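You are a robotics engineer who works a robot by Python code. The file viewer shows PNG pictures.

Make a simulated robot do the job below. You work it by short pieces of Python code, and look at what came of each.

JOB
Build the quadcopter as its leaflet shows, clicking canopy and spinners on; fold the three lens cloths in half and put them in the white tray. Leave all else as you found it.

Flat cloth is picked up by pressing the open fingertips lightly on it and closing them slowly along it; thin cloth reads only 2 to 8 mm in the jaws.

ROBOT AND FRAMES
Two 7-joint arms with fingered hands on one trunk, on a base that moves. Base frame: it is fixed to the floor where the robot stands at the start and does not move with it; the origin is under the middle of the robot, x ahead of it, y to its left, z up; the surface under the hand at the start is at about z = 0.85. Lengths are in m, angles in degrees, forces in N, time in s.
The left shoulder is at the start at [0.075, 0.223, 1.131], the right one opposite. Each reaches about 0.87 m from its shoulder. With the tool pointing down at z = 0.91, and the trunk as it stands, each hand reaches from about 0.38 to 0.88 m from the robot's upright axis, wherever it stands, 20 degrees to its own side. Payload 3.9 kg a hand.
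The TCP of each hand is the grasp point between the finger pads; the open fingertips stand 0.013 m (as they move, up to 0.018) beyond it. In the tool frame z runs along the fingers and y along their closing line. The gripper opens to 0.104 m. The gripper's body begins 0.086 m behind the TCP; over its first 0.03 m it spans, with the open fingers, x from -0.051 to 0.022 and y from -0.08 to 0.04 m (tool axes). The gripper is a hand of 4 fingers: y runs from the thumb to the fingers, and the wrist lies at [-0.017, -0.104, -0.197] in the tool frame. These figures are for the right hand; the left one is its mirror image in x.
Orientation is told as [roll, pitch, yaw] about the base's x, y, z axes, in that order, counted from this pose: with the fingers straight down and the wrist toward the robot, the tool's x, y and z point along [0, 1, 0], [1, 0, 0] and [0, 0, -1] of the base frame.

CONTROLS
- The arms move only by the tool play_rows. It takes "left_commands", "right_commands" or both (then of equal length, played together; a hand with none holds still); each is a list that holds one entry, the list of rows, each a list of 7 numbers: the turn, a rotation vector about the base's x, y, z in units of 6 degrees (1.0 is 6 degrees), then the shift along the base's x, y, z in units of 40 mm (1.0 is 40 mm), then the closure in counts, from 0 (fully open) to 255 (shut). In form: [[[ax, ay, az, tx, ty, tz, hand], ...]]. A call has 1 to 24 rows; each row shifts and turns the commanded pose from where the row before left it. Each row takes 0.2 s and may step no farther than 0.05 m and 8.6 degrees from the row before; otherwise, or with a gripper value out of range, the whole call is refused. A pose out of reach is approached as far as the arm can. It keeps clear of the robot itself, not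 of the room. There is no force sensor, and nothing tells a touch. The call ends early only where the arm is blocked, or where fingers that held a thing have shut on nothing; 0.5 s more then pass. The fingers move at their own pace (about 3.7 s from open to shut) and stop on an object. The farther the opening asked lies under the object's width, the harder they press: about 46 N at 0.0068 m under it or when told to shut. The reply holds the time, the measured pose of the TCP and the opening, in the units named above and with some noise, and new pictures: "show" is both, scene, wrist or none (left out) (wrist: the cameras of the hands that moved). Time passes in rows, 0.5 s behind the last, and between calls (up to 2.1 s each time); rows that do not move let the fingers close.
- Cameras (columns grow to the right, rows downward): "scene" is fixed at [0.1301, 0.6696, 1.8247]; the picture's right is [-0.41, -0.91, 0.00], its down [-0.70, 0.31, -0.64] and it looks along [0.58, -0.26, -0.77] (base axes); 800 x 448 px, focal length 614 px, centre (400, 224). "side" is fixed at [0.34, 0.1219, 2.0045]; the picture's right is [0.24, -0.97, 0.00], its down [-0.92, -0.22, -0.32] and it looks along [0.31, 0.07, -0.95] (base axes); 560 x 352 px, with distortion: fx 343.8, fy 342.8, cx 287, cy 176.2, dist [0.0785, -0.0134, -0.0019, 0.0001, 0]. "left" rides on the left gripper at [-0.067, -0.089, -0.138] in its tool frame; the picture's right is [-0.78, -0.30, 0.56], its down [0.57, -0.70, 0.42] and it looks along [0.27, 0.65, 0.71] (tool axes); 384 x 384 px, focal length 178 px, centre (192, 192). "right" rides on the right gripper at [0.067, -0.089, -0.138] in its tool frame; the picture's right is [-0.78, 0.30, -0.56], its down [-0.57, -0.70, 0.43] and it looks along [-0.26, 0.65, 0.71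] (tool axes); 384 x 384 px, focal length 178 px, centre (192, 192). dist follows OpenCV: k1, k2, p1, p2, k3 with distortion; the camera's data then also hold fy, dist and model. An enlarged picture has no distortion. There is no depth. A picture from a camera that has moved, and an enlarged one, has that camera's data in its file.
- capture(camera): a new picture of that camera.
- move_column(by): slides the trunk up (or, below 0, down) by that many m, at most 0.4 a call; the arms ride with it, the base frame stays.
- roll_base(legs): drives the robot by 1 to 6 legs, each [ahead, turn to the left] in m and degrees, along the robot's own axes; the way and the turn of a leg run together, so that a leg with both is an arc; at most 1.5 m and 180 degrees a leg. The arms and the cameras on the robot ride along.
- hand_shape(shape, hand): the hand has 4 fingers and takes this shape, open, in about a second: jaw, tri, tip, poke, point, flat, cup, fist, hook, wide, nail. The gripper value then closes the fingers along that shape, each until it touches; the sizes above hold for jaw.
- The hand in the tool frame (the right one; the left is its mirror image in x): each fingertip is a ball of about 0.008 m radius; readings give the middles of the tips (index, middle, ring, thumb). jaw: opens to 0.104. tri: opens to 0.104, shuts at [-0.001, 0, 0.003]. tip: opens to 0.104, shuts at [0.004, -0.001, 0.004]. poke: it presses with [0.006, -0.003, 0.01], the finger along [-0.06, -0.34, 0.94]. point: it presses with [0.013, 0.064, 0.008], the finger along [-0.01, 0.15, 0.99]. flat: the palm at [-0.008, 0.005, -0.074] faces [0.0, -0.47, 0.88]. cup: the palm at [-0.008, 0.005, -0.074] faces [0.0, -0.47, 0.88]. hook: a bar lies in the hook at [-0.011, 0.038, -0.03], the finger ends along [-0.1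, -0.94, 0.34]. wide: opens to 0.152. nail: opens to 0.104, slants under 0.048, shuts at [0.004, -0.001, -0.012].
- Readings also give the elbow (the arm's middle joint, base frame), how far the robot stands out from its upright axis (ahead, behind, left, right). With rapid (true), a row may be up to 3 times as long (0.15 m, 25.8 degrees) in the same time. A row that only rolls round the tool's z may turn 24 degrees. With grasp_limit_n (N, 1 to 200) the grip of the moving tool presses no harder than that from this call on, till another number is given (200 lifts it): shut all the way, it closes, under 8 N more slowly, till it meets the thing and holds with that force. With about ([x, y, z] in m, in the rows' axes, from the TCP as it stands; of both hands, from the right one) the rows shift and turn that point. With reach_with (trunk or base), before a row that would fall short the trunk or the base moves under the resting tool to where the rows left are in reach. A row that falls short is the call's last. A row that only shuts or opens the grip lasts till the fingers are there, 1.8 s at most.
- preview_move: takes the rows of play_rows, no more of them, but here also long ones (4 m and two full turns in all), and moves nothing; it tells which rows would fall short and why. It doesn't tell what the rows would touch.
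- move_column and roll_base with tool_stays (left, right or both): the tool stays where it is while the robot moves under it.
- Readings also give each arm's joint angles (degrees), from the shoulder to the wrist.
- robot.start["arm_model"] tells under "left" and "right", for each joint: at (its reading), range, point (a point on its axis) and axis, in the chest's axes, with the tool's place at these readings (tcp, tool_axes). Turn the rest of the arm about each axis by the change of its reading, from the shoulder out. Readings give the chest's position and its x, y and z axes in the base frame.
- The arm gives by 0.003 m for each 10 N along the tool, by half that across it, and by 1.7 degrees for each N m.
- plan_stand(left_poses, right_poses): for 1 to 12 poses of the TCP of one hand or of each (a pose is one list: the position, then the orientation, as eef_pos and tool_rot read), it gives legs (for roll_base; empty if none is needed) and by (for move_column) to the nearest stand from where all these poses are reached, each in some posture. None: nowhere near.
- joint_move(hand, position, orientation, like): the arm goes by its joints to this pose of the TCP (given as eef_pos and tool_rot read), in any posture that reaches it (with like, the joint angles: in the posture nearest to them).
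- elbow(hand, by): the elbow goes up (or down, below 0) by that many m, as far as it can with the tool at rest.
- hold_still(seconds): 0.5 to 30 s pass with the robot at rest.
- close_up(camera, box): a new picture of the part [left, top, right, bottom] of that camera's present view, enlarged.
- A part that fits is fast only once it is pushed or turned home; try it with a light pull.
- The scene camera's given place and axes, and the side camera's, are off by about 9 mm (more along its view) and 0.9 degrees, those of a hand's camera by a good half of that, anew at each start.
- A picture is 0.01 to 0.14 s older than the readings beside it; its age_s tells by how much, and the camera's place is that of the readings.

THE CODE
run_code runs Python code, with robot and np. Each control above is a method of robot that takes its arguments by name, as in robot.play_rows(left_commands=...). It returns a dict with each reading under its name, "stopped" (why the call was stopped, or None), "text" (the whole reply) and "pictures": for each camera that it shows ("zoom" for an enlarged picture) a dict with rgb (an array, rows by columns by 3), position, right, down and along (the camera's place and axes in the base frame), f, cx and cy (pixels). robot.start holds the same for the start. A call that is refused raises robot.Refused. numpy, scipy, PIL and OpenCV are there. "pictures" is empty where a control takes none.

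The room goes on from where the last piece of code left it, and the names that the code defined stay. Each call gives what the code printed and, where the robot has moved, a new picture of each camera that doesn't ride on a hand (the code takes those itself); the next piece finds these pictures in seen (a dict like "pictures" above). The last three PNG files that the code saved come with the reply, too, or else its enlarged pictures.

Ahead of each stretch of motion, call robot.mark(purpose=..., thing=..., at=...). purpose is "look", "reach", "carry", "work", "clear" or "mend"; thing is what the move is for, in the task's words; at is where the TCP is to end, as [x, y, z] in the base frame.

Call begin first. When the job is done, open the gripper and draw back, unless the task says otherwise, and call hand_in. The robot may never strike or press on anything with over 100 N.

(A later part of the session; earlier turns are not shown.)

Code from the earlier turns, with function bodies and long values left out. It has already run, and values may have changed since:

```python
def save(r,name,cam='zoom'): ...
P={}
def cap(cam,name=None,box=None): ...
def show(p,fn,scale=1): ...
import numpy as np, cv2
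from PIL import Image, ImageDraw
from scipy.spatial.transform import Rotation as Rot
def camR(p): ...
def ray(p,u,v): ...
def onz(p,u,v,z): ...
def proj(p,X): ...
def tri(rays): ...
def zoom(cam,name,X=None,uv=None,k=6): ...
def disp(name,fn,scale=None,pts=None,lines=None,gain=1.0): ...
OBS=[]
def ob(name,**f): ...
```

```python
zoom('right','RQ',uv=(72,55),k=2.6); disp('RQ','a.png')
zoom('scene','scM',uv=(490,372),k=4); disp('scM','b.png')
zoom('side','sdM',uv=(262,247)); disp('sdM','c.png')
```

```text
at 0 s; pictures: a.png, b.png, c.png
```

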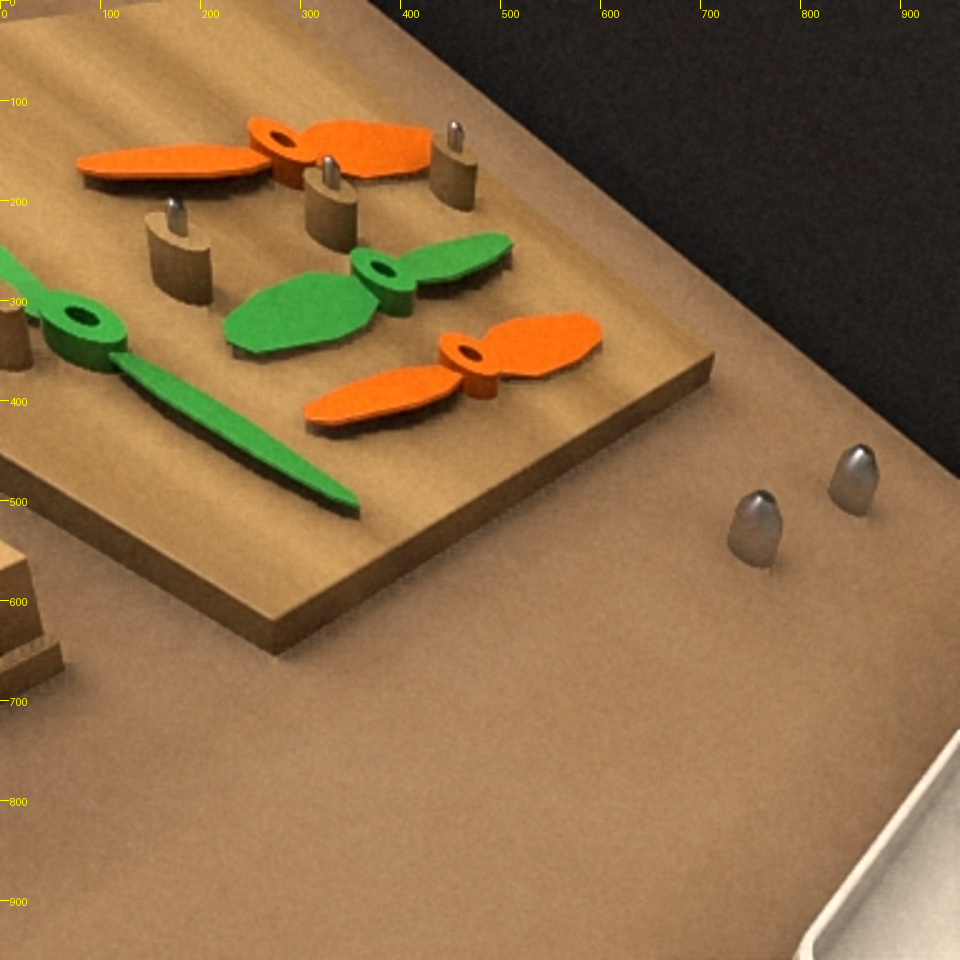

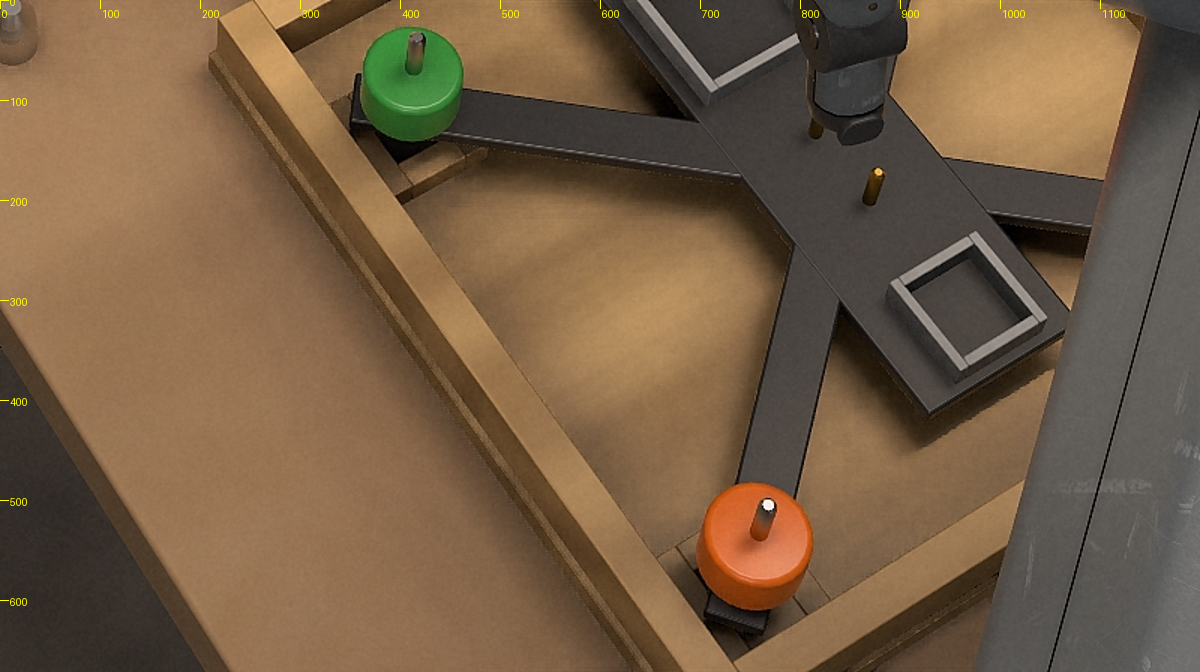

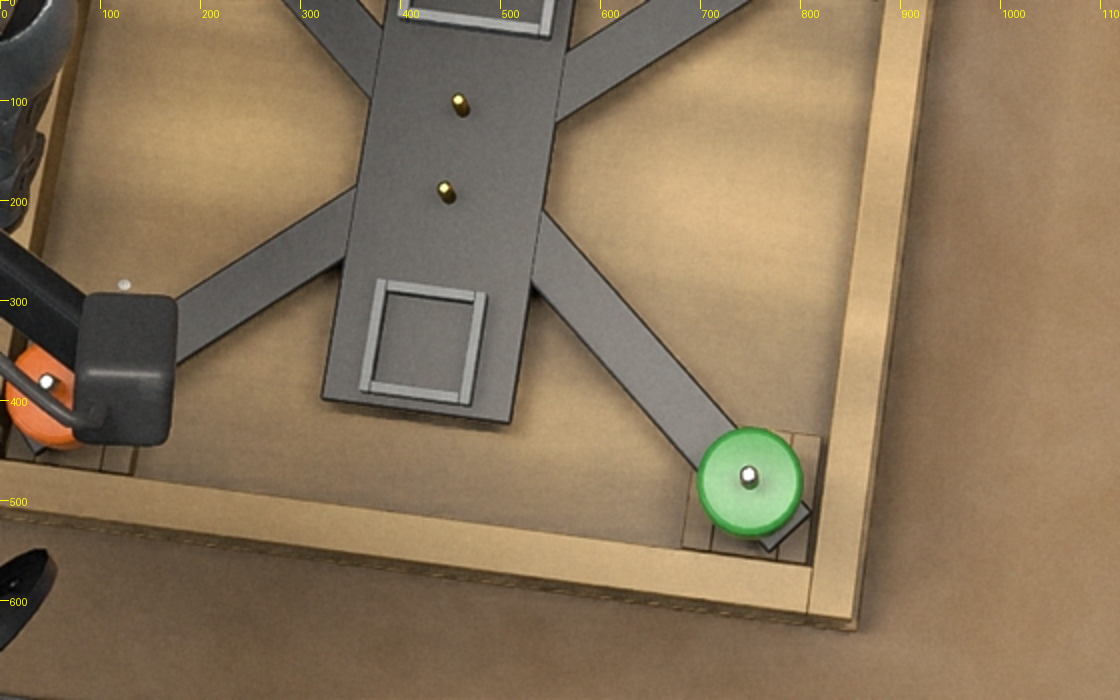

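```python
ob('sdP',batFL=(337,39),batFR=(438,73),batNR=(343,276),batNL=(240,238),fcFL=(549,60),fcFR=(665,67),fcNR=(656,176),fcNL=(539,169),fcH1=(604.5,82.5),fcH2=(597.5,153.5),
   camFL=(580,265),camFR=(654,265),camNR=(653,333),camNL=(578,332),sp1=(259.5,421),sp2=(175,665),canFL=(373,561),canFR=(555,519),canNR=(587,662),
   o1=(977,293),g1=(1103,374),g2=(1025,640),wFL=(833,84),camNLb=(587,368),camNRb=(660,368),fcNLb=(540,181),fcNRb=(656,188),batNRb=(357,314))
ob('scP',batFL=(192,241),batFR=(344,205),batNR=(432,459),batNL=(274,500),fcFL=(419,156),fcFR=(553,85),fcNR=(648,193),fcNL=(513,265),fcH1=(503.5,138.5),fcH2=(563.5,208),
   camFL=(690,286),camFR=(768,236),camNR=(832,297),camNL=(754,349),o1=(1124.5,62),camNLb=(754,430),camNRb=(830,380),fcNLb=(514,289),fcNRb=(648,216),batNRb=(438,547))
ob('scP2',sp1=(284.5,190.5),sp2=(437.5,502),canFL=(567,237),canFR=(728,58),canNR=(912,174),canNL=(753,355),mFL=(1044,548),wNL=(1141,180),canNLb=(751,421))
ob('sdQ',o1=(387.5,198.5),g1=(513,279.5),o2=(605.5,315),g2=(435,545),sp3=(911,64),sp4=(865.5,248.5),wFR=(723,41),wNL=(144,661),
   o1a=(440,32),o1b=(334,380),g1a=(536,105),g1b=(490,470),o2a=(643,142),o2b=(566,503),g2a=(233,535),g2b=(638,565),pg1=(474,61),pg2=(452,229),pg3=(430,403),pg4=(407,583))
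ob('scQ',o1=(408,465),g1=(615.5,455),o2=(742,427),sp3=(796.5,30),sp4=(929,207.5),wFL=(39,389),wFR=(579,135),o1a=(295,291),o1b=(527,670),g1a=(462,295),g1b=(773,647),o2a=(605,261),o2b=(882,626),g2b=(1015,631),pg1=(380,267),pg2=(524,425),pg3=(674,595))
ob('LQ',o1=(315.5,520),g1=(468.5,449.5),o2=(569,385.5),g2=(623,629.5),sp3=(606,61),sp4=(720,142),wFL=(95,567),wFR=(459,225),camNL=(45,833),camNR=(95,777),camFR=(57,744),camNLb=(95,882),camNRb=(144,828),g2a=(446,809),g2b=(821,464))
ob('RQ',o1=(283,139),g1=(383,269.5),o2=(470.5,353.5),g2=(82,316.5),sp3=(863,448),sp4=(762,494),wFR=(714,353),g2b=(359,505),pg1=(456,123),pg2=(329,158),pg3=(175,200))
ob('scM',mFL=(417,37),mNL=(768.5,504.5),pinF=(878.5,172))
ob('sdM',mNR=(749,474),mNL=(46.5,381),pinB=(458,99.5),pinF=(444.5,187.5))
from scipy.optimize import least_squares
from scipy.sparse import lil_matrix
CAL={}
def posekey(p): return (p['cam'],)+tuple(np.round(np.array(p['position'])/0.002).astype(int)) if p['cam'] in('left','right') else (p['cam'],)
POSEID={}
def pid(name):
    p=P[name]
    if p['cam'] in ('scene','side'): return None
    if 'pid' in p: return p['pid']
    for k,(c,pos,R) in POSEID.items():
        if c==p['cam'] and np.linalg.norm(pos-p['position'])<0.0008 and np.abs(R-camR(p)).max()<0.004: p['pid']=k; return k
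    k=len(POSEID); POSEID[k]=(p['cam'],np.array(p['position']),camR(p)); p['pid']=k; return k
def corr(p,cal,perr=None):
    # corrected copy of picture dict
    q=dict(p); R=camR(p); c=cal.get(p['cam'],np.zeros(6)); pos=np.array(p['position'],float)+R.T@c[:3]
    R=Rot.from_rotvec(c[3:6]).as_matrix()@R
    if perr is not None:
        pos=pos+perr[:3]; R=R@Rot.from_rotvec(perr[3:6]).as_matrix().T
    q['position']=pos; q['right'],q['down'],q['along']=R; return q
def BA(obs,extra=None,sig_pose=(0.002,0.003),verbose=True):
    cams=['scene','side','left','right']
    cnt={}
    for o in obs: cnt.setdefault(o[1],set()).add((P[o[0]]['cam'],pid(o[0])))
    feats=[k for k in cnt if len(cnt[k])>1]
    obs=[o for o in obs if o[1] in feats]
    pids=sorted({pid(o[0]) for o in obs}-{None})
    X0=np.array([tri([ray(P[o[0]],o[2],o[3]) for o in obs if o[1]==k])[0] for k in feats])
    fi={k:i for i,k in enumerate(feats)}
    names=sorted({o[0] for o in obs})
    grp={n:(np.array([fi[o[1]] for o in obs if o[0]==n]),np.array([o[2:] for o in obs if o[0]==n])) for n in names}
    n0=24+6*len(pids)
    def un(x): return {c:x[6*i:6*i+6] for i,c in enumerate(cams)},{k:x[24+6*i:30+6*i] for i,k in enumerate(pids)},x[n0:].reshape(-1,3)
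    def res(x,raw=False):
        cal,pe,X=un(x); r=[];rr={}
        for n in names:
            q=corr(P[n],cal,pe.get(pid(n))); e=proj(q,X[grp[n][0]])-grp[n][1]; rr[n]=e; r.append(e.ravel()/0.7)
        if raw: return rr
        for c in cams:
            s=1 if c in('scene','side') else 0.55
            r.append(cal[c]/(s*np.array([.006,.006,.009,.01,.01,.01])))
        for k in pids: r.append(pe[k]/np.array([sig_pose[0]]*3+[sig_pose[1]]*3))
        if extra: r.append(np.array(extra(dict(zip(feats,X)),cal,pe)))
        return np.concatenate(r)
    s=least_squares(res,np.r_[np.zeros(n0),X0.ravel()],loss='soft_l1',x_scale=0.001)
    cal,pe,X=un(s.x); rr=res(s.x,True)
    if verbose:
        for n in names:
            e=np.linalg.norm(rr[n],axis=1); print(n,'rms %.2f'%np.sqrt((e**2).mean()),[(feats[i],round(x,1)) for i,x in zip(grp[n][0],e) if x>2])
        for c in cams: print(c,cal[c][:3]*1000,np.degrees(cal[c][3:]))
        for k in pids: print(k,POSEID[k][0],pe[k][:3]*1000,np.degrees(pe[k][3:]))
    return cal,pe,dict(zip(feats,X))
def flat(X,cal,pe):
    r=[]
    for g in [['camNLb','camNRb','fcNLb','fcNRb','batNRb'],['sp1','sp2','sp3','sp4'],['o1','o2','g1','g2'],['mFL','mNL'],['sFL','sFR','sNR','sNL'],['pinB','pinF']]:
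        z=np.array([X[k][2] for k in g]); r+=list((z-z.mean())/0.0003)
    return r
CAL,PE,F=BA(OBS,flat)
for k,v in F.items(): print(k,v)
```

```text
LF rms 0.55 []
LQ rms 0.53 []
RQ rms 0.35 []
scF rms 0.26 []
scM rms 0.19 []
scP rms 0.23 []
scP2 rms 0.16 []
scQ rms 0.29 []
sdF rms 0.48 []
sdM rms 0.26 []
sdP rms 0.49 []
sdQ rms 0.36 []
scene [ 2.0606  2.4598 23.0291] [ 0.6376  0.3313 -0.591 ]
side [-1.3854 -4.257   2.671 ] [-0.1399 -0.2692  0.0637]
left [-7.2715  2.944  -2.9409] [0.1479 0.2054 0.1361]
right [4.2112 2.0217 3.7228] [ 0.1844 -0.245  -0.0856]
0 left [-0.5155  1.5301  0.5835] [ 0.0238 -0.008   0.0773]
1 right [ 0.1644 -1.5603 -0.083 ] [-0.0395 -0.0031 -0.0744]
pinB [0.5166 0.2716 0.8988]
pinF [0.4925 0.2689 0.8988]
sFL [0.4658 0.2807 0.8912]
sFR [0.4691 0.2514 0.8912]
sNR [0.4396 0.2482 0.8912]
sNL [0.4361 0.2774 0.8911]
bNL [0.536  0.2948 0.8915]
bNR [0.5407 0.253  0.8906]
pNL [0.4327 0.2878 0.8824]
pNR [0.4382 0.2371 0.8807]
mFL [0.5719 0.3704 0.9199]
mNL [0.4168 0.3531 0.9199]
batFL [0.8531 0.4674 0.8857]
batFR [0.849  0.4341 0.8852]
batNR [0.7785 0.443  0.8855]
batNL [0.7829 0.4765 0.8852]
fcFL [0.8719 0.4083 0.8631]
fcFR [0.8787 0.373  0.8624]
fcNR [0.8425 0.3659 0.861 ]
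fcNL [0.8357 0.4012 0.8621]
fcH1 [0.8684 0.3894 0.8634]
fcH2 [0.8449 0.3851 0.863 ]
camFL [0.7988 0.3754 0.8837]
camFR [0.8047 0.3543 0.8829]
camNR [0.7839 0.349  0.8828]
camNL [0.7782 0.3699 0.8831]
sp1 [0.7313 0.4563 0.875 ]
sp2 [0.6521 0.4576 0.875 ]
canFL [0.6956 0.4099 0.8778]
canFR [0.721  0.3617 0.8785]
canNR [0.68   0.3403 0.878 ]
o1 [0.8227 0.2589 0.8737]
g1 [0.8059 0.2159 0.8736]
g2 [0.7187 0.2187 0.8737]
wFL [0.8845 0.3204 0.8644]
camNLb [0.7781 0.3701 0.8547]
camNRb [0.7836 0.3493 0.8546]
fcNLb [0.835  0.4016 0.8546]
fcNRb [0.8414 0.3665 0.8545]
batNRb [0.7784 0.4434 0.8546]
wNL [0.6667 0.2937 0.8646]
o2 [0.8014 0.1864 0.8736]
sp3 [0.903  0.1145 0.875 ]
sp4 [0.8403 0.1155 0.875 ]
wFR [0.9027 0.172  0.8644]
o1a [0.8819 0.2572 0.8707]
o1b [0.7631 0.2606 0.8699]
g1a [0.8652 0.2229 0.8701]
g1b [0.747  0.2089 0.8689]
o2a [0.8608 0.1884 0.87  ]
o2b [0.7421 0.1846 0.8689]
g2a [0.7087 0.2774 0.8701]
g2b [0.7282 0.1597 0.8698]
pg1 [0.8679 0.2433 0.8864]
pg2 [0.8122 0.2364 0.887 ]
pg3 [0.7567 0.2297 0.8868]
at 0 s; pictures: none, as the robot has not moved
```

```python
def C(name):
    p=P[name] if isinstance(name,str) else name
    return corr(p,CAL,PE.get(p.get('pid')))
def ortho(p,x0,x1,y0,y1,z,res=0.001,fn=None,grid=0.05):
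    q=C(p)
    xs=np.arange(x1,x0,-res); ys=np.arange(y1,y0,-res)
    G=np.stack(np.meshgrid(xs,ys,indexing='ij'),-1); G=np.concatenate([G,np.full(G.shape[:2]+(1,),z)],-1)
    uv=proj(q,G).astype('float32')-0.5
    im=cv2.remap(q['rgb'].astype('uint8'),uv[...,0],uv[...,1],cv2.INTER_CUBIC)
    if fn:
        I=Image.fromarray(im); d=ImageDraw.Draw(I)
        for x in np.arange(np.ceil(x0/grid)*grid,x1,grid):
            v=(x1-x)/res; d.text((2,v-10),'%.3f'%x,fill=(255,255,0))
            for y in np.arange(np.ceil(y0/grid)*grid,y1,grid):
                u=(y1-y)/res; d.line([u-2,v,u+2,v],fill=(255,255,0)); d.line([u,v-2,u,v+2],fill=(255,255,0))
        for y in np.arange(np.ceil(y0/grid)*grid,y1,grid): d.text(((y1-y)/res+2,2),'%.2f'%y,fill=(255,255,0))
        I.save(fn)
    return im
p=cap('side','sdAll',[170,90,540,340]); ortho(p,0.2,1.1,-0.8,0.6,0.854,0.00115,'a.png')
p=cap('scene','scAll',[480,50,800,370]); ortho(p,0.2,1.1,-0.8,0.2,0.854,0.001,'b.png')
p=cap('scene','lf',[200,265,340,355])
print(p['f'],p['cx'],p['cy'])
disp('lf','c.png')
```

```text
3058.5 1047.1 -204.1
at 0 s; pictures: a.png, b.png, c.png
```

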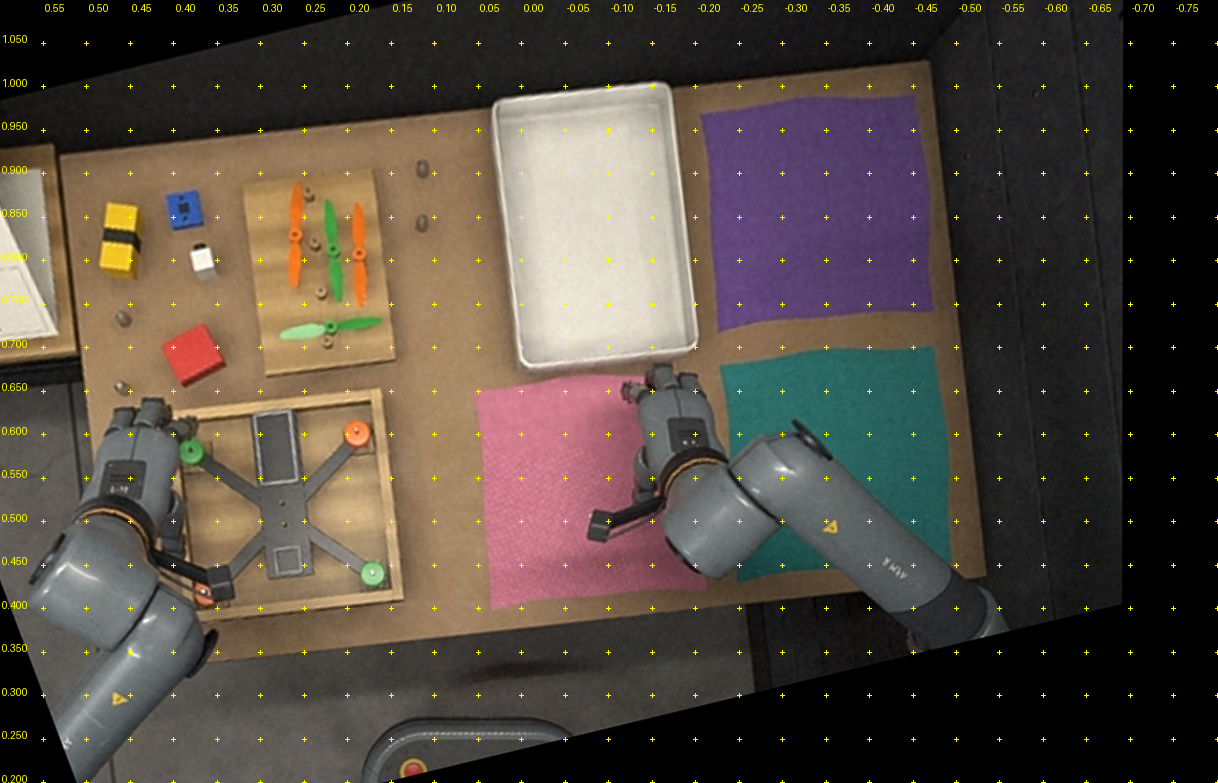

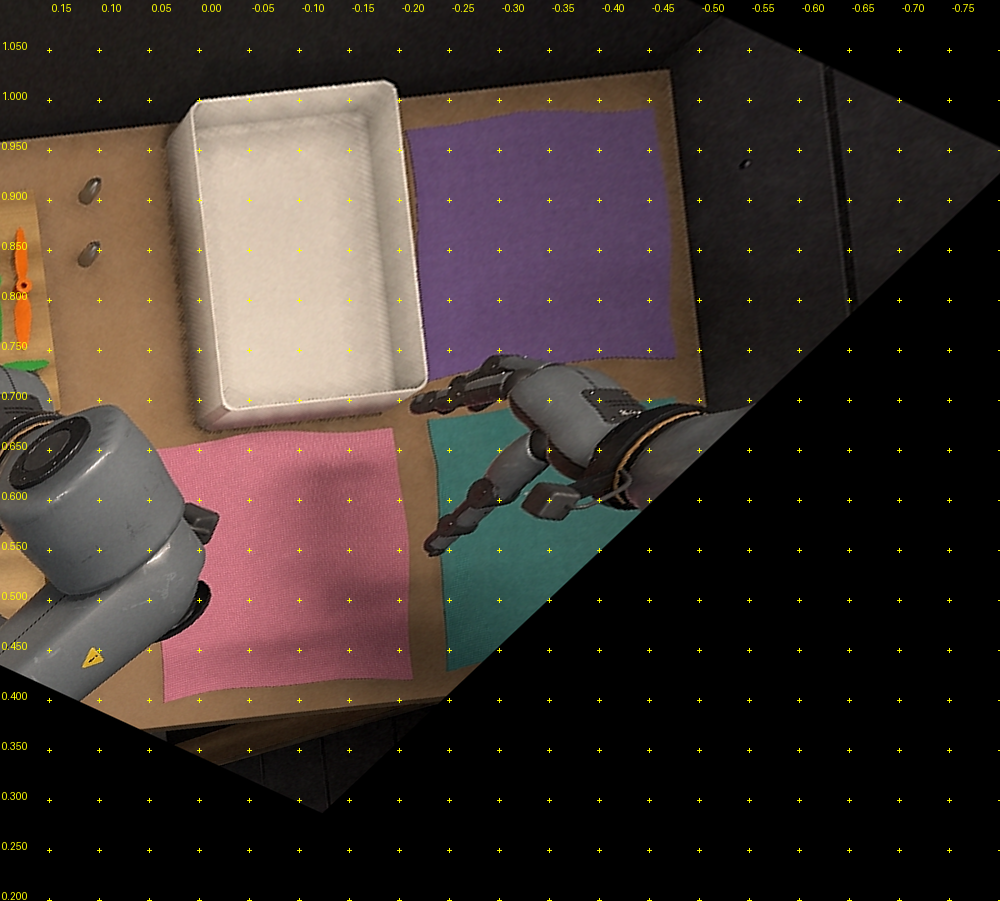

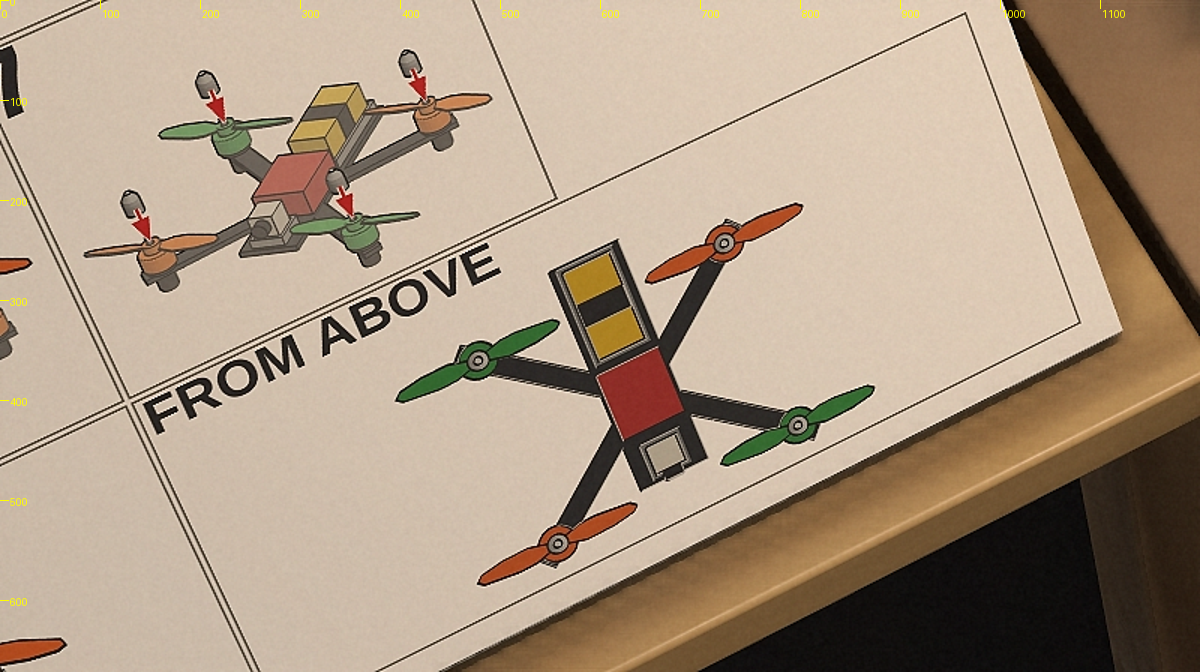

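```python
def getob(name,k): return [o[2:] for o in OBS if o[0]==name and o[1]==k][0]
mFR=onz(C('sdF'),*getob('sdF','mFR'),0.92); mNR=onz(C('sdM'),*getob('sdM','mNR'),0.92); print(mFR,mNR,F['mFL'],F['mNL'])
print(np.linalg.norm(mFR-F['mFL']),np.linalg.norm(mFR-mNR))
src=np.float32([[478.5,360],[724,243],[798,425],[558.5,543.5]])/1.5
w,h=0.2,0.156; S=3500
dst=np.float32([[-w/2,-h/2],[w/2,-h/2],[w/2,h/2],[-w/2,h/2]])*S+[600,450]
Hm=cv2.getPerspectiveTransform(src,np.float32(dst))
Image.fromarray(cv2.warpPerspective(P['lf']['rgb'],Hm,(1200,850),flags=cv2.INTER_CUBIC)).save('a.png')
p=cap('scene',None,[165,195,265,270]); disp(p,'b.png')
p=cap('scene',None,[95,225,195,300]); disp(p,'c.png')
```

```text
[0.5922 0.1873 0.92  ] [0.437 0.17  0.92 ] [0.5719 0.3704 0.9199] [0.4168 0.3531 0.9199]
0.18418899304569497 0.15617141180116703
at 0 s; pictures: a.png, b.png, c.png
```

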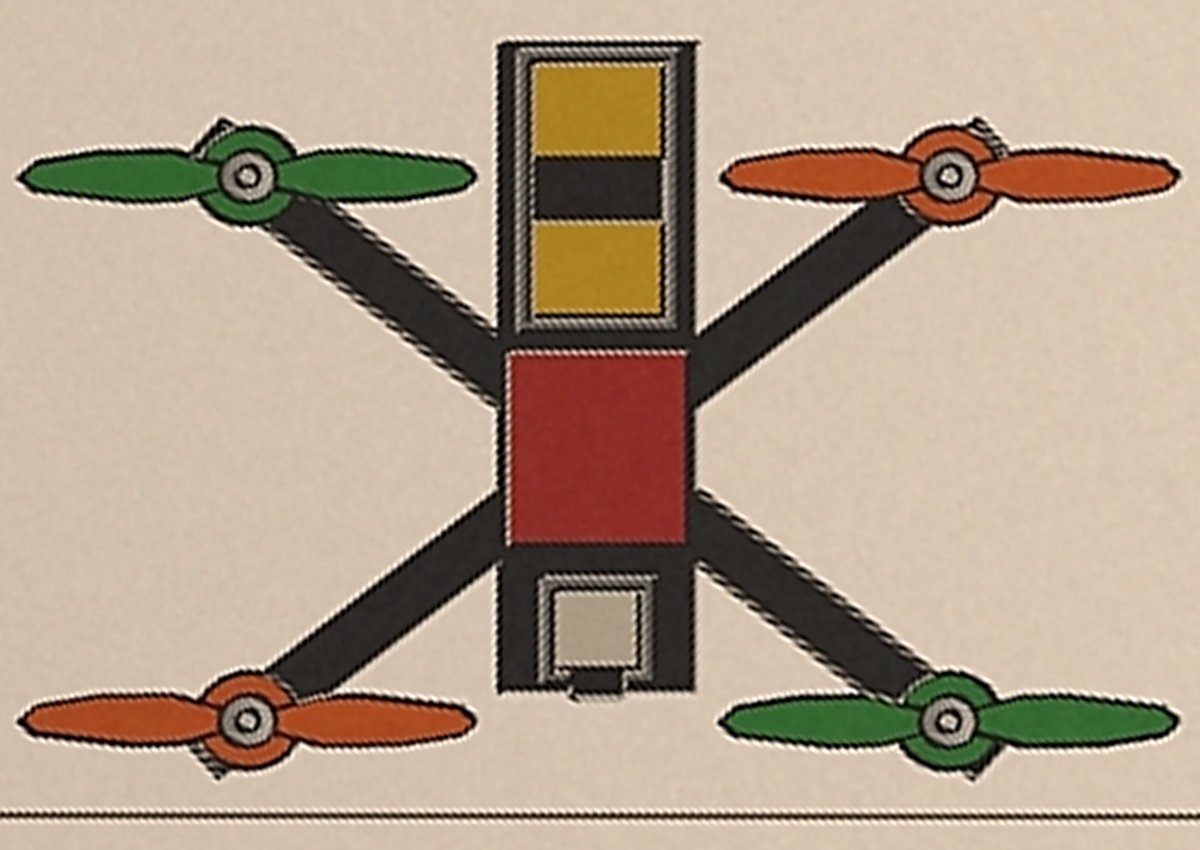

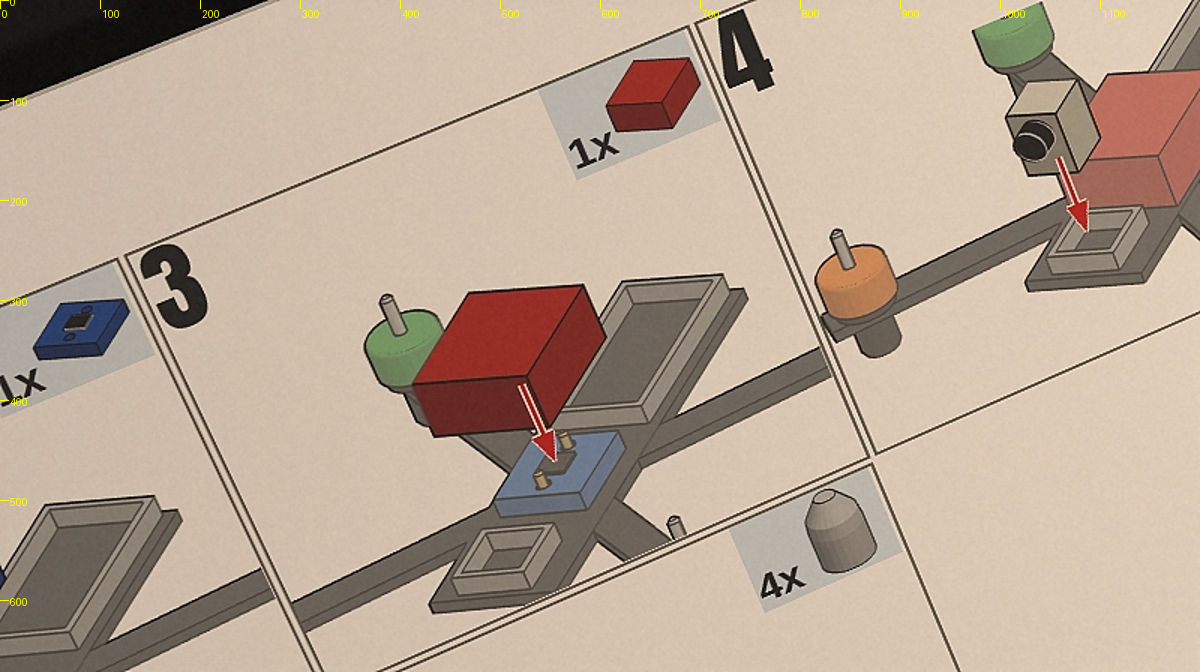

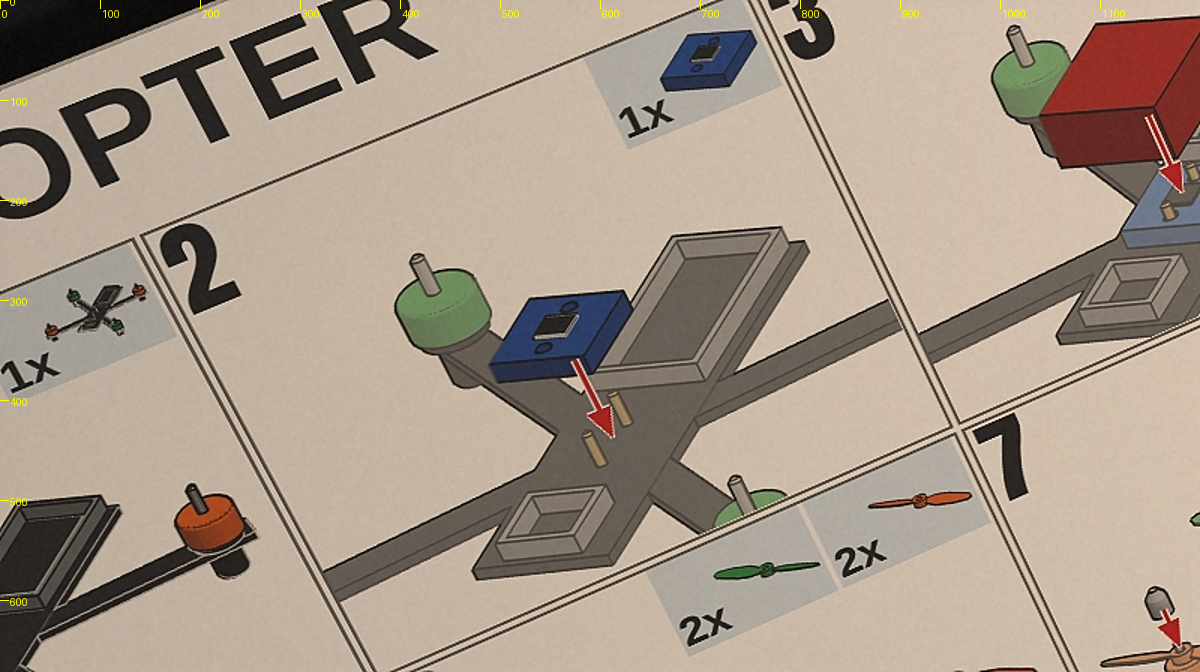

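```python
R0=np.array([[0,1,0],[1,0,0],[0,0,-1.]]).T
def Rof(rpy): return Rot.from_euler('xyz',rpy,degrees=True).as_matrix()@R0
def rpyof(R): return Rot.from_matrix(R@R0.T).as_euler('xyz',degrees=True)
AM=robot.start['arm_model']
def rodr(a,t):
    K=np.array([[0,-a[2],a[1]],[a[2],0,-a[0]],[-a[1],a[0],0]]); return np.eye(3)+np.sin(t)*K+(1-np.cos(t))*K@K
AMn={h:dict(at=np.array(m['at']),pt=np.array(m['point']),ax=np.array(m['axis'])/np.linalg.norm(m['axis'],axis=1)[:,None],tcp=np.array(m['tcp']),R=np.array(m['tool_axes']).T,rng=np.array(m['range'])) for h,m in AM.items()}
def fk(h,q,jac=False):
    m=AMn[h]; R=np.eye(3); t=np.zeros(3); pts=[];axs=[]
    for i in range(7):
        pts.append(R@m['pt'][i]+t); axs.append(R@m['ax'][i])
        Ri=rodr(m['ax'][i],np.radians(q[i]-m['at'][i])); t=t+R@(m['pt'][i]-Ri@m['pt'][i]); R=R@Ri
    p=R@m['tcp']+t; Rt=R@m['R']
    if jac:
        J=np.array([np.r_[np.cross(a,p-x),a] for a,x in zip(axs,pts)]).T; return p,Rt,J,np.array(pts)
    return p,Rt,np.array(pts)
def ik(h,p,R,q0,it=60,marg=3):
    q=np.array(q0,float); lo=AMn[h]['rng'][:,0]+marg; hi=AMn[h]['rng'][:,1]-marg
    for _ in range(it):
        pp,RR,J,pts=fk(h,q,True); e=np.r_[p-pp,0.25*Rot.from_matrix(R@RR.T).as_rotvec()]
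        if np.linalg.norm(e)<2e-4: return q,True
        J=J.copy(); J[3:]*=0.25
        dq=J.T@np.linalg.solve(J@J.T+1e-4*np.eye(6),e)
        act=((q<=lo)&(dq<0))|((q>=hi)&(dq>0))
        if act.any():
            J[:,act]=0; dq=J.T@np.linalg.solve(J@J.T+1e-4*np.eye(6),e)
        dq=np.degrees(dq); dq*=min(1,20/np.abs(dq).max()); q=np.clip(q+dq,lo,hi)
    return q,False
def tochest(p,R,base):
    bx,by,hd,cz=base; Rb=Rot.from_euler('z',hd,degrees=True).as_matrix()
    return Rb.T@(np.array(p)-[bx,by,cz]),Rb.T@R
def track(h,q,poses,base,n=8):
    # follow straight segments; returns q list, ok list
    out=[]
    for p,rpy in poses:
        p0,Rr,_=fk(h,q); pc,Rc=tochest(p,Rof(rpy),base); rv=Rot.from_matrix(Rc@Rr.T).as_rotvec(); allok=True
        for s in np.linspace(0,1,n+1)[1:]:
            q,ok=ik(h,p0+s*(pc-p0),Rot.from_rotvec(s*rv).as_matrix()@Rr,q); allok&=ok
        out.append((q.copy(),ok,allok))
    return out
qL=AMn['left']['at']; qR=AMn['right']['at']
p,R,pts=fk('left',qL); print(pts, np.linalg.norm(pts[3]-pts[1]),np.linalg.norm(pts[5]-pts[3]), R.T@(pts[5]-p))
def yawrange(h,p,base,q0,tilt=(0,0)):
    res={}
    q,ok,_=track(h,q0,[(p,[0,0,0])],base)[0]
    for sgn in (1,-1):
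        qq=q.copy()
        for y in range(0,200,10):
            pc,Rc=tochest(p,Rof([0,0,sgn*y]),base); qq,ok=ik(h,pc,Rc,qq); res[sgn*y]=ok
    return ''.join('|' if (y%90==0 and res[y]) else ('#' if res[y] else '.') for y in sorted(res))
for bx in (0.1,0.15,0.2):
  for cz in (1.13,1.25):
    print('base',bx,cz)
    for n,p in dict(fc=[.857,.387,.86],cam=[.791,.362,.875],sock=[.453,.265,.90],ctr=[.505,.27,.9],mNL=[.417,.353,.92],mNR=[.437,.17,.92],sp3=[.903,.114,.862]).items():
        print('  %5s'%n,yawrange('left',p,(bx,0,0,cz),qL),yawrange('right',p,(bx,0,0,cz),qR))
```

```text
[[ 0.0698  0.1535  0.0001]
 [ 0.0743  0.2228  0.0006]
 [ 0.0823  0.3085 -0.0108]
 [ 0.1278  0.5074 -0.0246]
 [ 0.2165  0.4583  0.0256]
 [ 0.396   0.3537  0.1453]
 [ 0.4291  0.3534  0.1014]] 0.2906792906280046 0.35273352548347314 [ 0.0168 -0.1045 -0.1966]
base 0.1 1.13
     fc ................###|########........... .......................................
    cam ............#######|########|##........ .......................................
   sock #|########|##.......................... #|.............####|########....####...
    ctr ...#######|####............#|.......... ...............####|#######....####....
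    mNL #|########|###......................... ...................|########...........
    mNR ...#######............................. #|########|########|########...######|#
    sp3 ................###|###................ .......................................
base 0.1 1.25
     fc ..................#|######............. .......................................
    cam .............######|########|#......... .......................................
   sock .........#|########.................... .................##|########...###.....
    ctr #|########|########|########|#......... .................##|#######............
    mNL #|########|####........................ ......................######...........
    mNR .........#|##.##....................... #|########|########|########..#######|.
    sp3 ....................................... .......................................
base 0.15 1.13
     fc ..............#####|########|#......... .......................................
    cam .........#|########|########|######.... .......................................
   sock #|########............................. #|##...........####|########....#####..
    ctr #|########|##.......................... #|.............####|########....####...
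    mNL #|########|#........................... ....................########.....#.....
    mNR #|#####................................ #|########|########|########...######|#
    sp3 .............######|######............. .......................................
base 0.15 1.25
     fc ...............####|########|.......... .......................................
    cam ...........########|########|####...... .......................................
   sock #|########|####.##..................... #.................#|########...####....
    ctr .........#|########.................... ..................#|########...###.....
    mNL #|########|###..............|##........ .......................#####...........
    mNR .......###|####........................ #|########|########|########|.#######|#
    sp3 ..............#####|#####.............. .......................................
base 0.2 1.13
     fc ...........########|########|####...... .......................................
    cam .|########|########|########|######.... .......................................
   sock ..###.................................. #|##...........####|########|...#####|.
    ctr #|########............................. #|#............####|########....#####..
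    mNL .....###............................... ....................########|....##....
    mNR ....................................... #|########|########|########|...#####|#
    sp3 ..........|########|########|.......... .................##|###................
base 0.2 1.25
     fc .............######|########|##........ .......................................
    cam .......###|########|########|#######... .......................................
   sock ................#.........##|##........ #|.................|########|..####....
    ctr .....#####|##.......................... #.................#|########...###.....
    mNL ..########|....................#....... ........................####|..........
    mNR ....................................... #|########|########|########|#.######|#
    sp3 ............#######|#######............ ...................|##.................
at 0 s; pictures: none, as the robot has not moved
```

```python
def fkv(h,Q):
    m=AMn[h]; N=len(Q); R=np.tile(np.eye(3),(N,1,1)); t=np.zeros((N,3)); pts=[];axs=[]
    for i in range(7):
        a=m['ax'][i]; pts.append(R@m['pt'][i]+t); axs.append(R@a)
        K=np.array([[0,-a[2],a[1]],[a[2],0,-a[0]],[-a[1],a[0],0]]); th=np.radians(Q[:,i]-m['at'][i])[:,None,None]
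        Ri=np.eye(3)+np.sin(th)*K+(1-np.cos(th))*(K@K)
        t=t+np.einsum('nij,nj->ni',R,m['pt'][i]-Ri@m['pt'][i]); R=R@Ri
    p=R@m['tcp']+t; pts=np.stack(pts,1); axs=np.stack(axs,1)
    J=np.concatenate([np.cross(axs,p[:,None]-pts),0.25*axs],2).transpose(0,2,1)
    return p,R@m['R'],J,pts
def ikv(h,Pp,RR,Q,it=50,marg=4):
    lo=AMn[h]['rng'][:,0]+marg; hi=AMn[h]['rng'][:,1]-marg; Q=np.clip(Q,lo,hi)
    for _ in range(it):
        p,R,J,pts=fkv(h,Q); e=np.concatenate([Pp-p,0.25*Rot.from_matrix(RR@R.transpose(0,2,1)).as_rotvec()],1)
        def st(J): return np.einsum('nji,nj->ni',J,np.linalg.solve(J@J.transpose(0,2,1)+1e-4*np.eye(6),e[...,None])[...,0])
        dq=st(J); act=((Q<=lo)&(dq<0))|((Q>=hi)&(dq>0)); dq=np.degrees(st(J*(~act)[:,None,:]))
        dq*=np.minimum(1,20/(np.abs(dq).max(1)+1e-9))[:,None]; Q=np.clip(Q+dq,lo,hi)
    return Q,np.linalg.norm(e,axis=1)<5e-4,pts
rng_=np.random.default_rng(0)
def feas(h,items,base,ns=8,marg=5):
    Pp=[];RR=[]
    for p,y in items:
        a,b=tochest(p,Rof([0,0,y]),base); Pp+=[a]*ns; RR+=[b]*ns
    Q0=np.array(AMn[h]['at'])+rng_.normal(size=(len(Pp),7))*[25,25,35,20,50,15,60]
    Q,ok,pts=ikv(h,np.array(Pp),np.array(RR),Q0,marg=marg)
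    sg=1 if h=='left' else -1
    ok&=(np.sign(Q[:,5])==np.sign(AMn[h]['at'][5]))&(pts[:,3,2]+base[3]>0.98)&(sg*pts[:,3,1]>0.12)
    return ok.reshape(-1,ns).any(1),Q.reshape(-1,ns,7),ok.reshape(-1,ns)
PT=dict(fc=[.857,.387,.858],can=[.688,.375,.868],cam=[.791,.362,.875],bat=[.816,.455,.875],o1=[.823,.259,.865],g2=[.719,.219,.865],sp3=[.903,.114,.865],sp2=[.652,.458,.865],sock=[.453,.265,.90],ctr=[.505,.27,.89],tray=[.578,.278,.9],mNL=[.417,.353,.92],mNR=[.437,.17,.92],mFL=[.572,.37,.92],mFR=[.592,.187,.92])
ys=list(range(-180,181,15))
def table(base):
    print('base',base)
    o={}
    for h in('left','right'):
        o[h]=feas(h,[(p,y) for p in PT.values() for y in ys],base)[0].reshape(len(PT),-1)
    for i,n in enumerate(PT):
        print('%5s'%n,'   '.join(''.join(('|' if y%90==0 else '#') if k else '.' for y,k in zip(ys,o[h][i])) for h in o))
import time;t=time.time()
for b in [(0.12,0,0,1.13),(0.15,0,0,1.2),(0.15,0,20,1.2),(0.2,0.03,25,1.2)]: table(b)
print(time.time()-t)
```

```text
base (0.12, 0, 0, 1.13)
   fc ..........##|#####|......   .........................
  can |#####|#####|#####|#####|   .........................
  cam .......#####|#####|##....   .........................
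  bat .........###|#####|#.....   .........................
   o1 .......#####|#####|#.....   .........................
   g2 |#####|#####|#####|###.#|   .............###.#.......
  sp3 .........###|###.........   .........................
  sp2 |#####|#####|#####|#####|   .........................
 sock |#####|...............##|   ..............####.###...
  ctr |#####|##...........####|   ..............####|......
 tray |#####|#####....##|...#.|   ..............###.|#.....
  mNL |#####|#..............##|   .........................
  mNR |####................###.   |#.........#|#####.#####|
  mFL |#####|#####|#.###|##.##|   .........................
  mFR |#####|####...#.##.#####|   ...........#|#####...#...
base (0.15, 0, 0, 1.2)
   fc .........###|#####|......   .........................
  can |#####|#####|#####|###.#|   .........................
  cam ......|#####|#####|###...   .........................
  bat .........###|#####|#.....   .........................
   o1 ......|#####|#####|##....   .........................
   g2 |#####|#####|#####|##.##|   .............####........
  sp3 .........###|####........   .........................
  sp2 |#####|#####|#####|#####|   .........................
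 sock |#####.................#|   ..............####.......
  ctr |#####|#.............###|   ..............####.......
 tray |#####|#####|....#|...##|   ..............###..#.....
  mNL |#####|....#...........#|   .........................
  mNR ..###....................   |#..........|#####|..###|
  mFL |#####|#####|#..##|#..##|   .........................
  mFR |#####|#####....##..####|   ...........#|####.|####..
base (0.15, 0, 20, 1.2)
   fc ............|###.........   .........................
  can .....#|#####|#####|####..   .............####........
  cam .........###|#####|......   .........................
  bat ...........#|#####.......   .........................
   o1 .........###|####........   ...........#|##.##.......
   g2 .....#|#####|#####|.#....   ........####|####..##....
  sp3 .........................   ..........##|##..........
  sp2 .....#|#####|#####|####..   .........................
 sock |#####|####.........#.##|   |##........#|#####|.####|
  ctr .#####|####.....##....##|   |##.......##|#####|#.#..|
 tray |#####|####.|#####|...##.   |........###|#####....##|
  mNL |#####|##............###|   ..............####|#.##..
  mNR |#####...............##.|   |#####|#####|#####|#####|
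  mFL |#####|#####|#####|#...#|   .............#####.###...
  mFR |#####|#####..####|...#.|   |#####|#####|#####..####|
base (0.2, 0.03, 25, 1.2)
   fc ..........##|####........   .............##..........
  can |#####|#####|#####|##.#.|   ...........#|####...##...
  cam .......#####|#####|#.....   ...........#|###...#.....
  bat ..........##|#####|......   .........................
   o1 ........####|#####.......   ........####|###.........
   g2 ...###|#####|#####|#.....   |#####|#####|#####..#.##|
  sp3 .........................   ......|#####|##.....#....
  sp2 |#####|#####|#####|###..|   ..............###.|......
 sock |#####.................#|   |#####|...##|#####|####.|
  ctr |#####|#............#.##.   |#####|#####|#####|..###|
 tray |#####|###.#|####.|...##|   |#####|#####|#####|...#.|
  mNL |.####|##..............#|   |#............####|#.###|
  mNR |#####.........#....##.#.   |#####|#####|###...###.#|
  mFL |#####|#####|#####|##.##|   |..........#|#####..####|
  mFR |#####|.###...####...###|   |#####|#####|#####...##.|
6.68471097946167
at 0 s; pictures: none, as the robot has not moved
```

```python
PT.update(g1=[.806,.216,.865],o2=[.801,.186,.865],sp1=[.731,.456,.865],sp4=[.84,.115,.865])
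ANY=list(range(-150,151,30))
JOBS=dict(fc=[(('fc',a),('ctr',b)) for a in(100.5,-79.5) for b in(96.4,-83.6)],
 fc2=[(('fc',10.5),('ctr',6.4))],
 can=[(('can',a),('ctr',b)) for a in(27.8,-152.2) for b in(96.4,-83.6)],
 cam=[(('cam',a),('sock',b)) for a,b in[(105,-83.6),(-75,96.4),(15,-173.6),(-165,6.4)]],
 bat=[(('bat',a),('tray',b)) for a in(82.9,-97.1) for b in(96.4,-83.6)],
 o1=[(('o1',a),(m,b)) for a in(-60,120) for m in('mNL','mFR') for b in ANY],
 g1=[(('g1',a),(m,b)) for a in(-55,125) for m in('mNR','mFL') for b in ANY],
 o2=[(('o2',a),(m,b)) for a in(55,90,-90,-55) for m in('mNL','mFR') for b in ANY],
 g2=[(('g2',a),(m,b)) for a in(45,-135) for m in('mNR','mFL') for b in ANY],
 sp3=[(('sp3',a),(m,b)) for a in(-60,-30,0,30,60) for m in('mNR','mFL','mNL','mFR') for b in ANY])
for m in('mNR','mFL','mNL','mFR'): JOBS[m]=[(('g2',45),(m,b)) for b in ANY]
keys=sorted({k for v in JOBS.values() for pr in v for k in pr})
def score(base,marg=8):
    o={}
    for h in('left','right'):
        o[h]=dict(zip(keys,feas(h,[(PT[n],y) for n,y in keys],base,ns=6,marg=marg)[0]))
    return {j:''.join(h[0].upper() for h in o if any(o[h][a] and o[h][b] for a,b in v)) for j,v in JOBS.items()}
res=[]
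t=time.time()
while time.time()-t<100:
    by=rng_.uniform(-0.1,0.5); b=(round(rng_.uniform(0.06,0.18-0.108*by),3),round(by,3),round(rng_.uniform(-35,40)),round(rng_.uniform(1.1,1.3),2))
    s=score(b); res.append((sum(bool(v) for k,v in s.items() if k!='fc2'),b,s))
res.sort(key=lambda r:-r[0]); print(len(res))
for r in res[:25]: print(r[0],r[1],' '.join(k+':'+v for k,v in r[2].items()))
```

```text
396
13 (0.11, 0.212, -23, 1.29) fc:L fc2: can:L cam:L bat:L o1:L g1:L o2:L g2:L sp3:L mNR:L mFL:L mNL:L mFR:L
13 (0.136, 0.316, -17, 1.2) fc:L fc2: can:LR cam:L bat:L o1:L g1:L o2:LR g2:L sp3:L mNR:L mFL:L mNL:L mFR:L
13 (0.175, -0.038, 5, 1.13) fc:L fc2: can:L cam:L bat:L o1:L g1:L o2:L g2:LR sp3:LR mNR:R mFL:L mNL:L mFR:LR
13 (0.119, 0.344, -8, 1.13) fc:L fc2: can:LR cam:LR bat:L o1:LR g1:LR o2:LR g2:L sp3:R mNR:L mFL:L mNL:L mFR:L
13 (0.143, 0.178, -22, 1.3) fc:L fc2: can:L cam:L bat:L o1:L g1:L o2:L g2:L sp3:L mNR:L mFL:L mNL:L mFR:L
13 (0.162, -0.096, -35, 1.19) fc:L fc2:L can:L cam:L bat:L o1:L g1:L o2:L g2:L sp3:L mNR:L mFL:L mNL:L mFR:L
13 (0.133, 0.261, -26, 1.27) fc:L fc2:L can:L cam:L bat:L o1:L g1:L o2:L g2:LR sp3:L mNR:LR mFL:LR mNL:R mFR:LR
13 (0.109, -0.066, -28, 1.23) fc:L fc2:L can:L cam:L bat:L o1:L g1:L o2:L g2:L sp3:L mNR:L mFL:L mNL:L mFR:L
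13 (0.156, -0.007, -4, 1.17) fc:L fc2: can:L cam:L bat:L o1:L g1:L o2:L g2:LR sp3:L mNR:R mFL:L mNL:L mFR:LR
13 (0.145, 0.073, -10, 1.28) fc:L fc2: can:L cam:L bat:L o1:L g1:L o2:L g2:L sp3:L mNR:L mFL:L mNL:L mFR:L
13 (0.077, 0.25, -32, 1.28) fc:L fc2:L can:L cam:L bat:L o1:L g1:L o2:L g2:L sp3:L mNR:L mFL:L mNL:L mFR:L
13 (0.155, 0.196, -12, 1.29) fc:L fc2:L can:L cam:L bat:L o1:L g1:L o2:L g2:L sp3:L mNR:L mFL:L mNL:L mFR:L
13 (0.114, -0.078, -34, 1.28) fc:L fc2:L can:L cam:L bat:L o1:L g1:L o2:L g2:L sp3:L mNR:L mFL:L mNL:L mFR:L
13 (0.173, -0.076, -20, 1.29) fc:L fc2: can:L cam:L bat:L o1:L g1:L o2:L g2:L sp3:L mNR:L mFL:L mNL:L mFR:L
13 (0.141, 0.332, -29, 1.3) fc:L fc2: can:L cam:L bat:L o1:L g1:L o2:L g2:L sp3:L mNR:L mFL:L mNL:L mFR:L
12 (0.153, -0.088, 3, 1.18) fc: fc2: can:L cam:L bat:L o1:L g1:L o2:L g2:L sp3:L mNR:L mFL:L mNL:L mFR:L
12 (0.109, 0.362, -16, 1.21) fc:L fc2:L can:LR cam:LR bat:L o1:L g1:L o2:LR g2:L sp3: mNR:L mFL:L mNL:L mFR:L
12 (0.125, 0.381, -10, 1.24) fc:L fc2:L can:LR cam:LR bat:L o1:L g1:LR o2:LR g2:L sp3: mNR:L mFL:L mNL:L mFR:L
12 (0.147, 0.018, 10, 1.19) fc: fc2: can:L cam:L bat:L o1:L g1:L o2:LR g2:LR sp3:LR mNR:LR mFL:LR mNL:LR mFR:LR
12 (0.103, 0.162, -6, 1.15) fc: fc2: can:L cam:L bat:L o1:L g1:L o2:L g2:L sp3:L mNR:L mFL:L mNL:L mFR:L
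12 (0.089, -0.078, -34, 1.27) fc: fc2:L can:L cam:L bat:L o1:L g1:L o2:L g2:L sp3:L mNR:L mFL:L mNL:L mFR:L
12 (0.138, -0.057, -11, 1.28) fc: fc2: can:L cam:L bat:L o1:L g1:L o2:L g2:L sp3:L mNR:L mFL:L mNL:L mFR:L
12 (0.136, 0.309, -13, 1.3) fc:L fc2:L can:LR cam:L bat:L o1:L g1:L o2:LR g2:L sp3: mNR:L mFL:L mNL:L mFR:L
12 (0.098, 0.433, -21, 1.11) fc:L fc2:L can:LR cam:L bat:L o1:L g1:L o2:LR g2:L sp3: mNR:L mFL:L mNL:L mFR:L
12 (0.093, 0.392, -11, 1.11) fc:L fc2: can:LR cam:LR bat:L o1:L g1:LR o2:LR g2:L sp3: mNR:L mFL:L mNL:L mFR:L
at 0 s; pictures: none, as the robot has not moved
```

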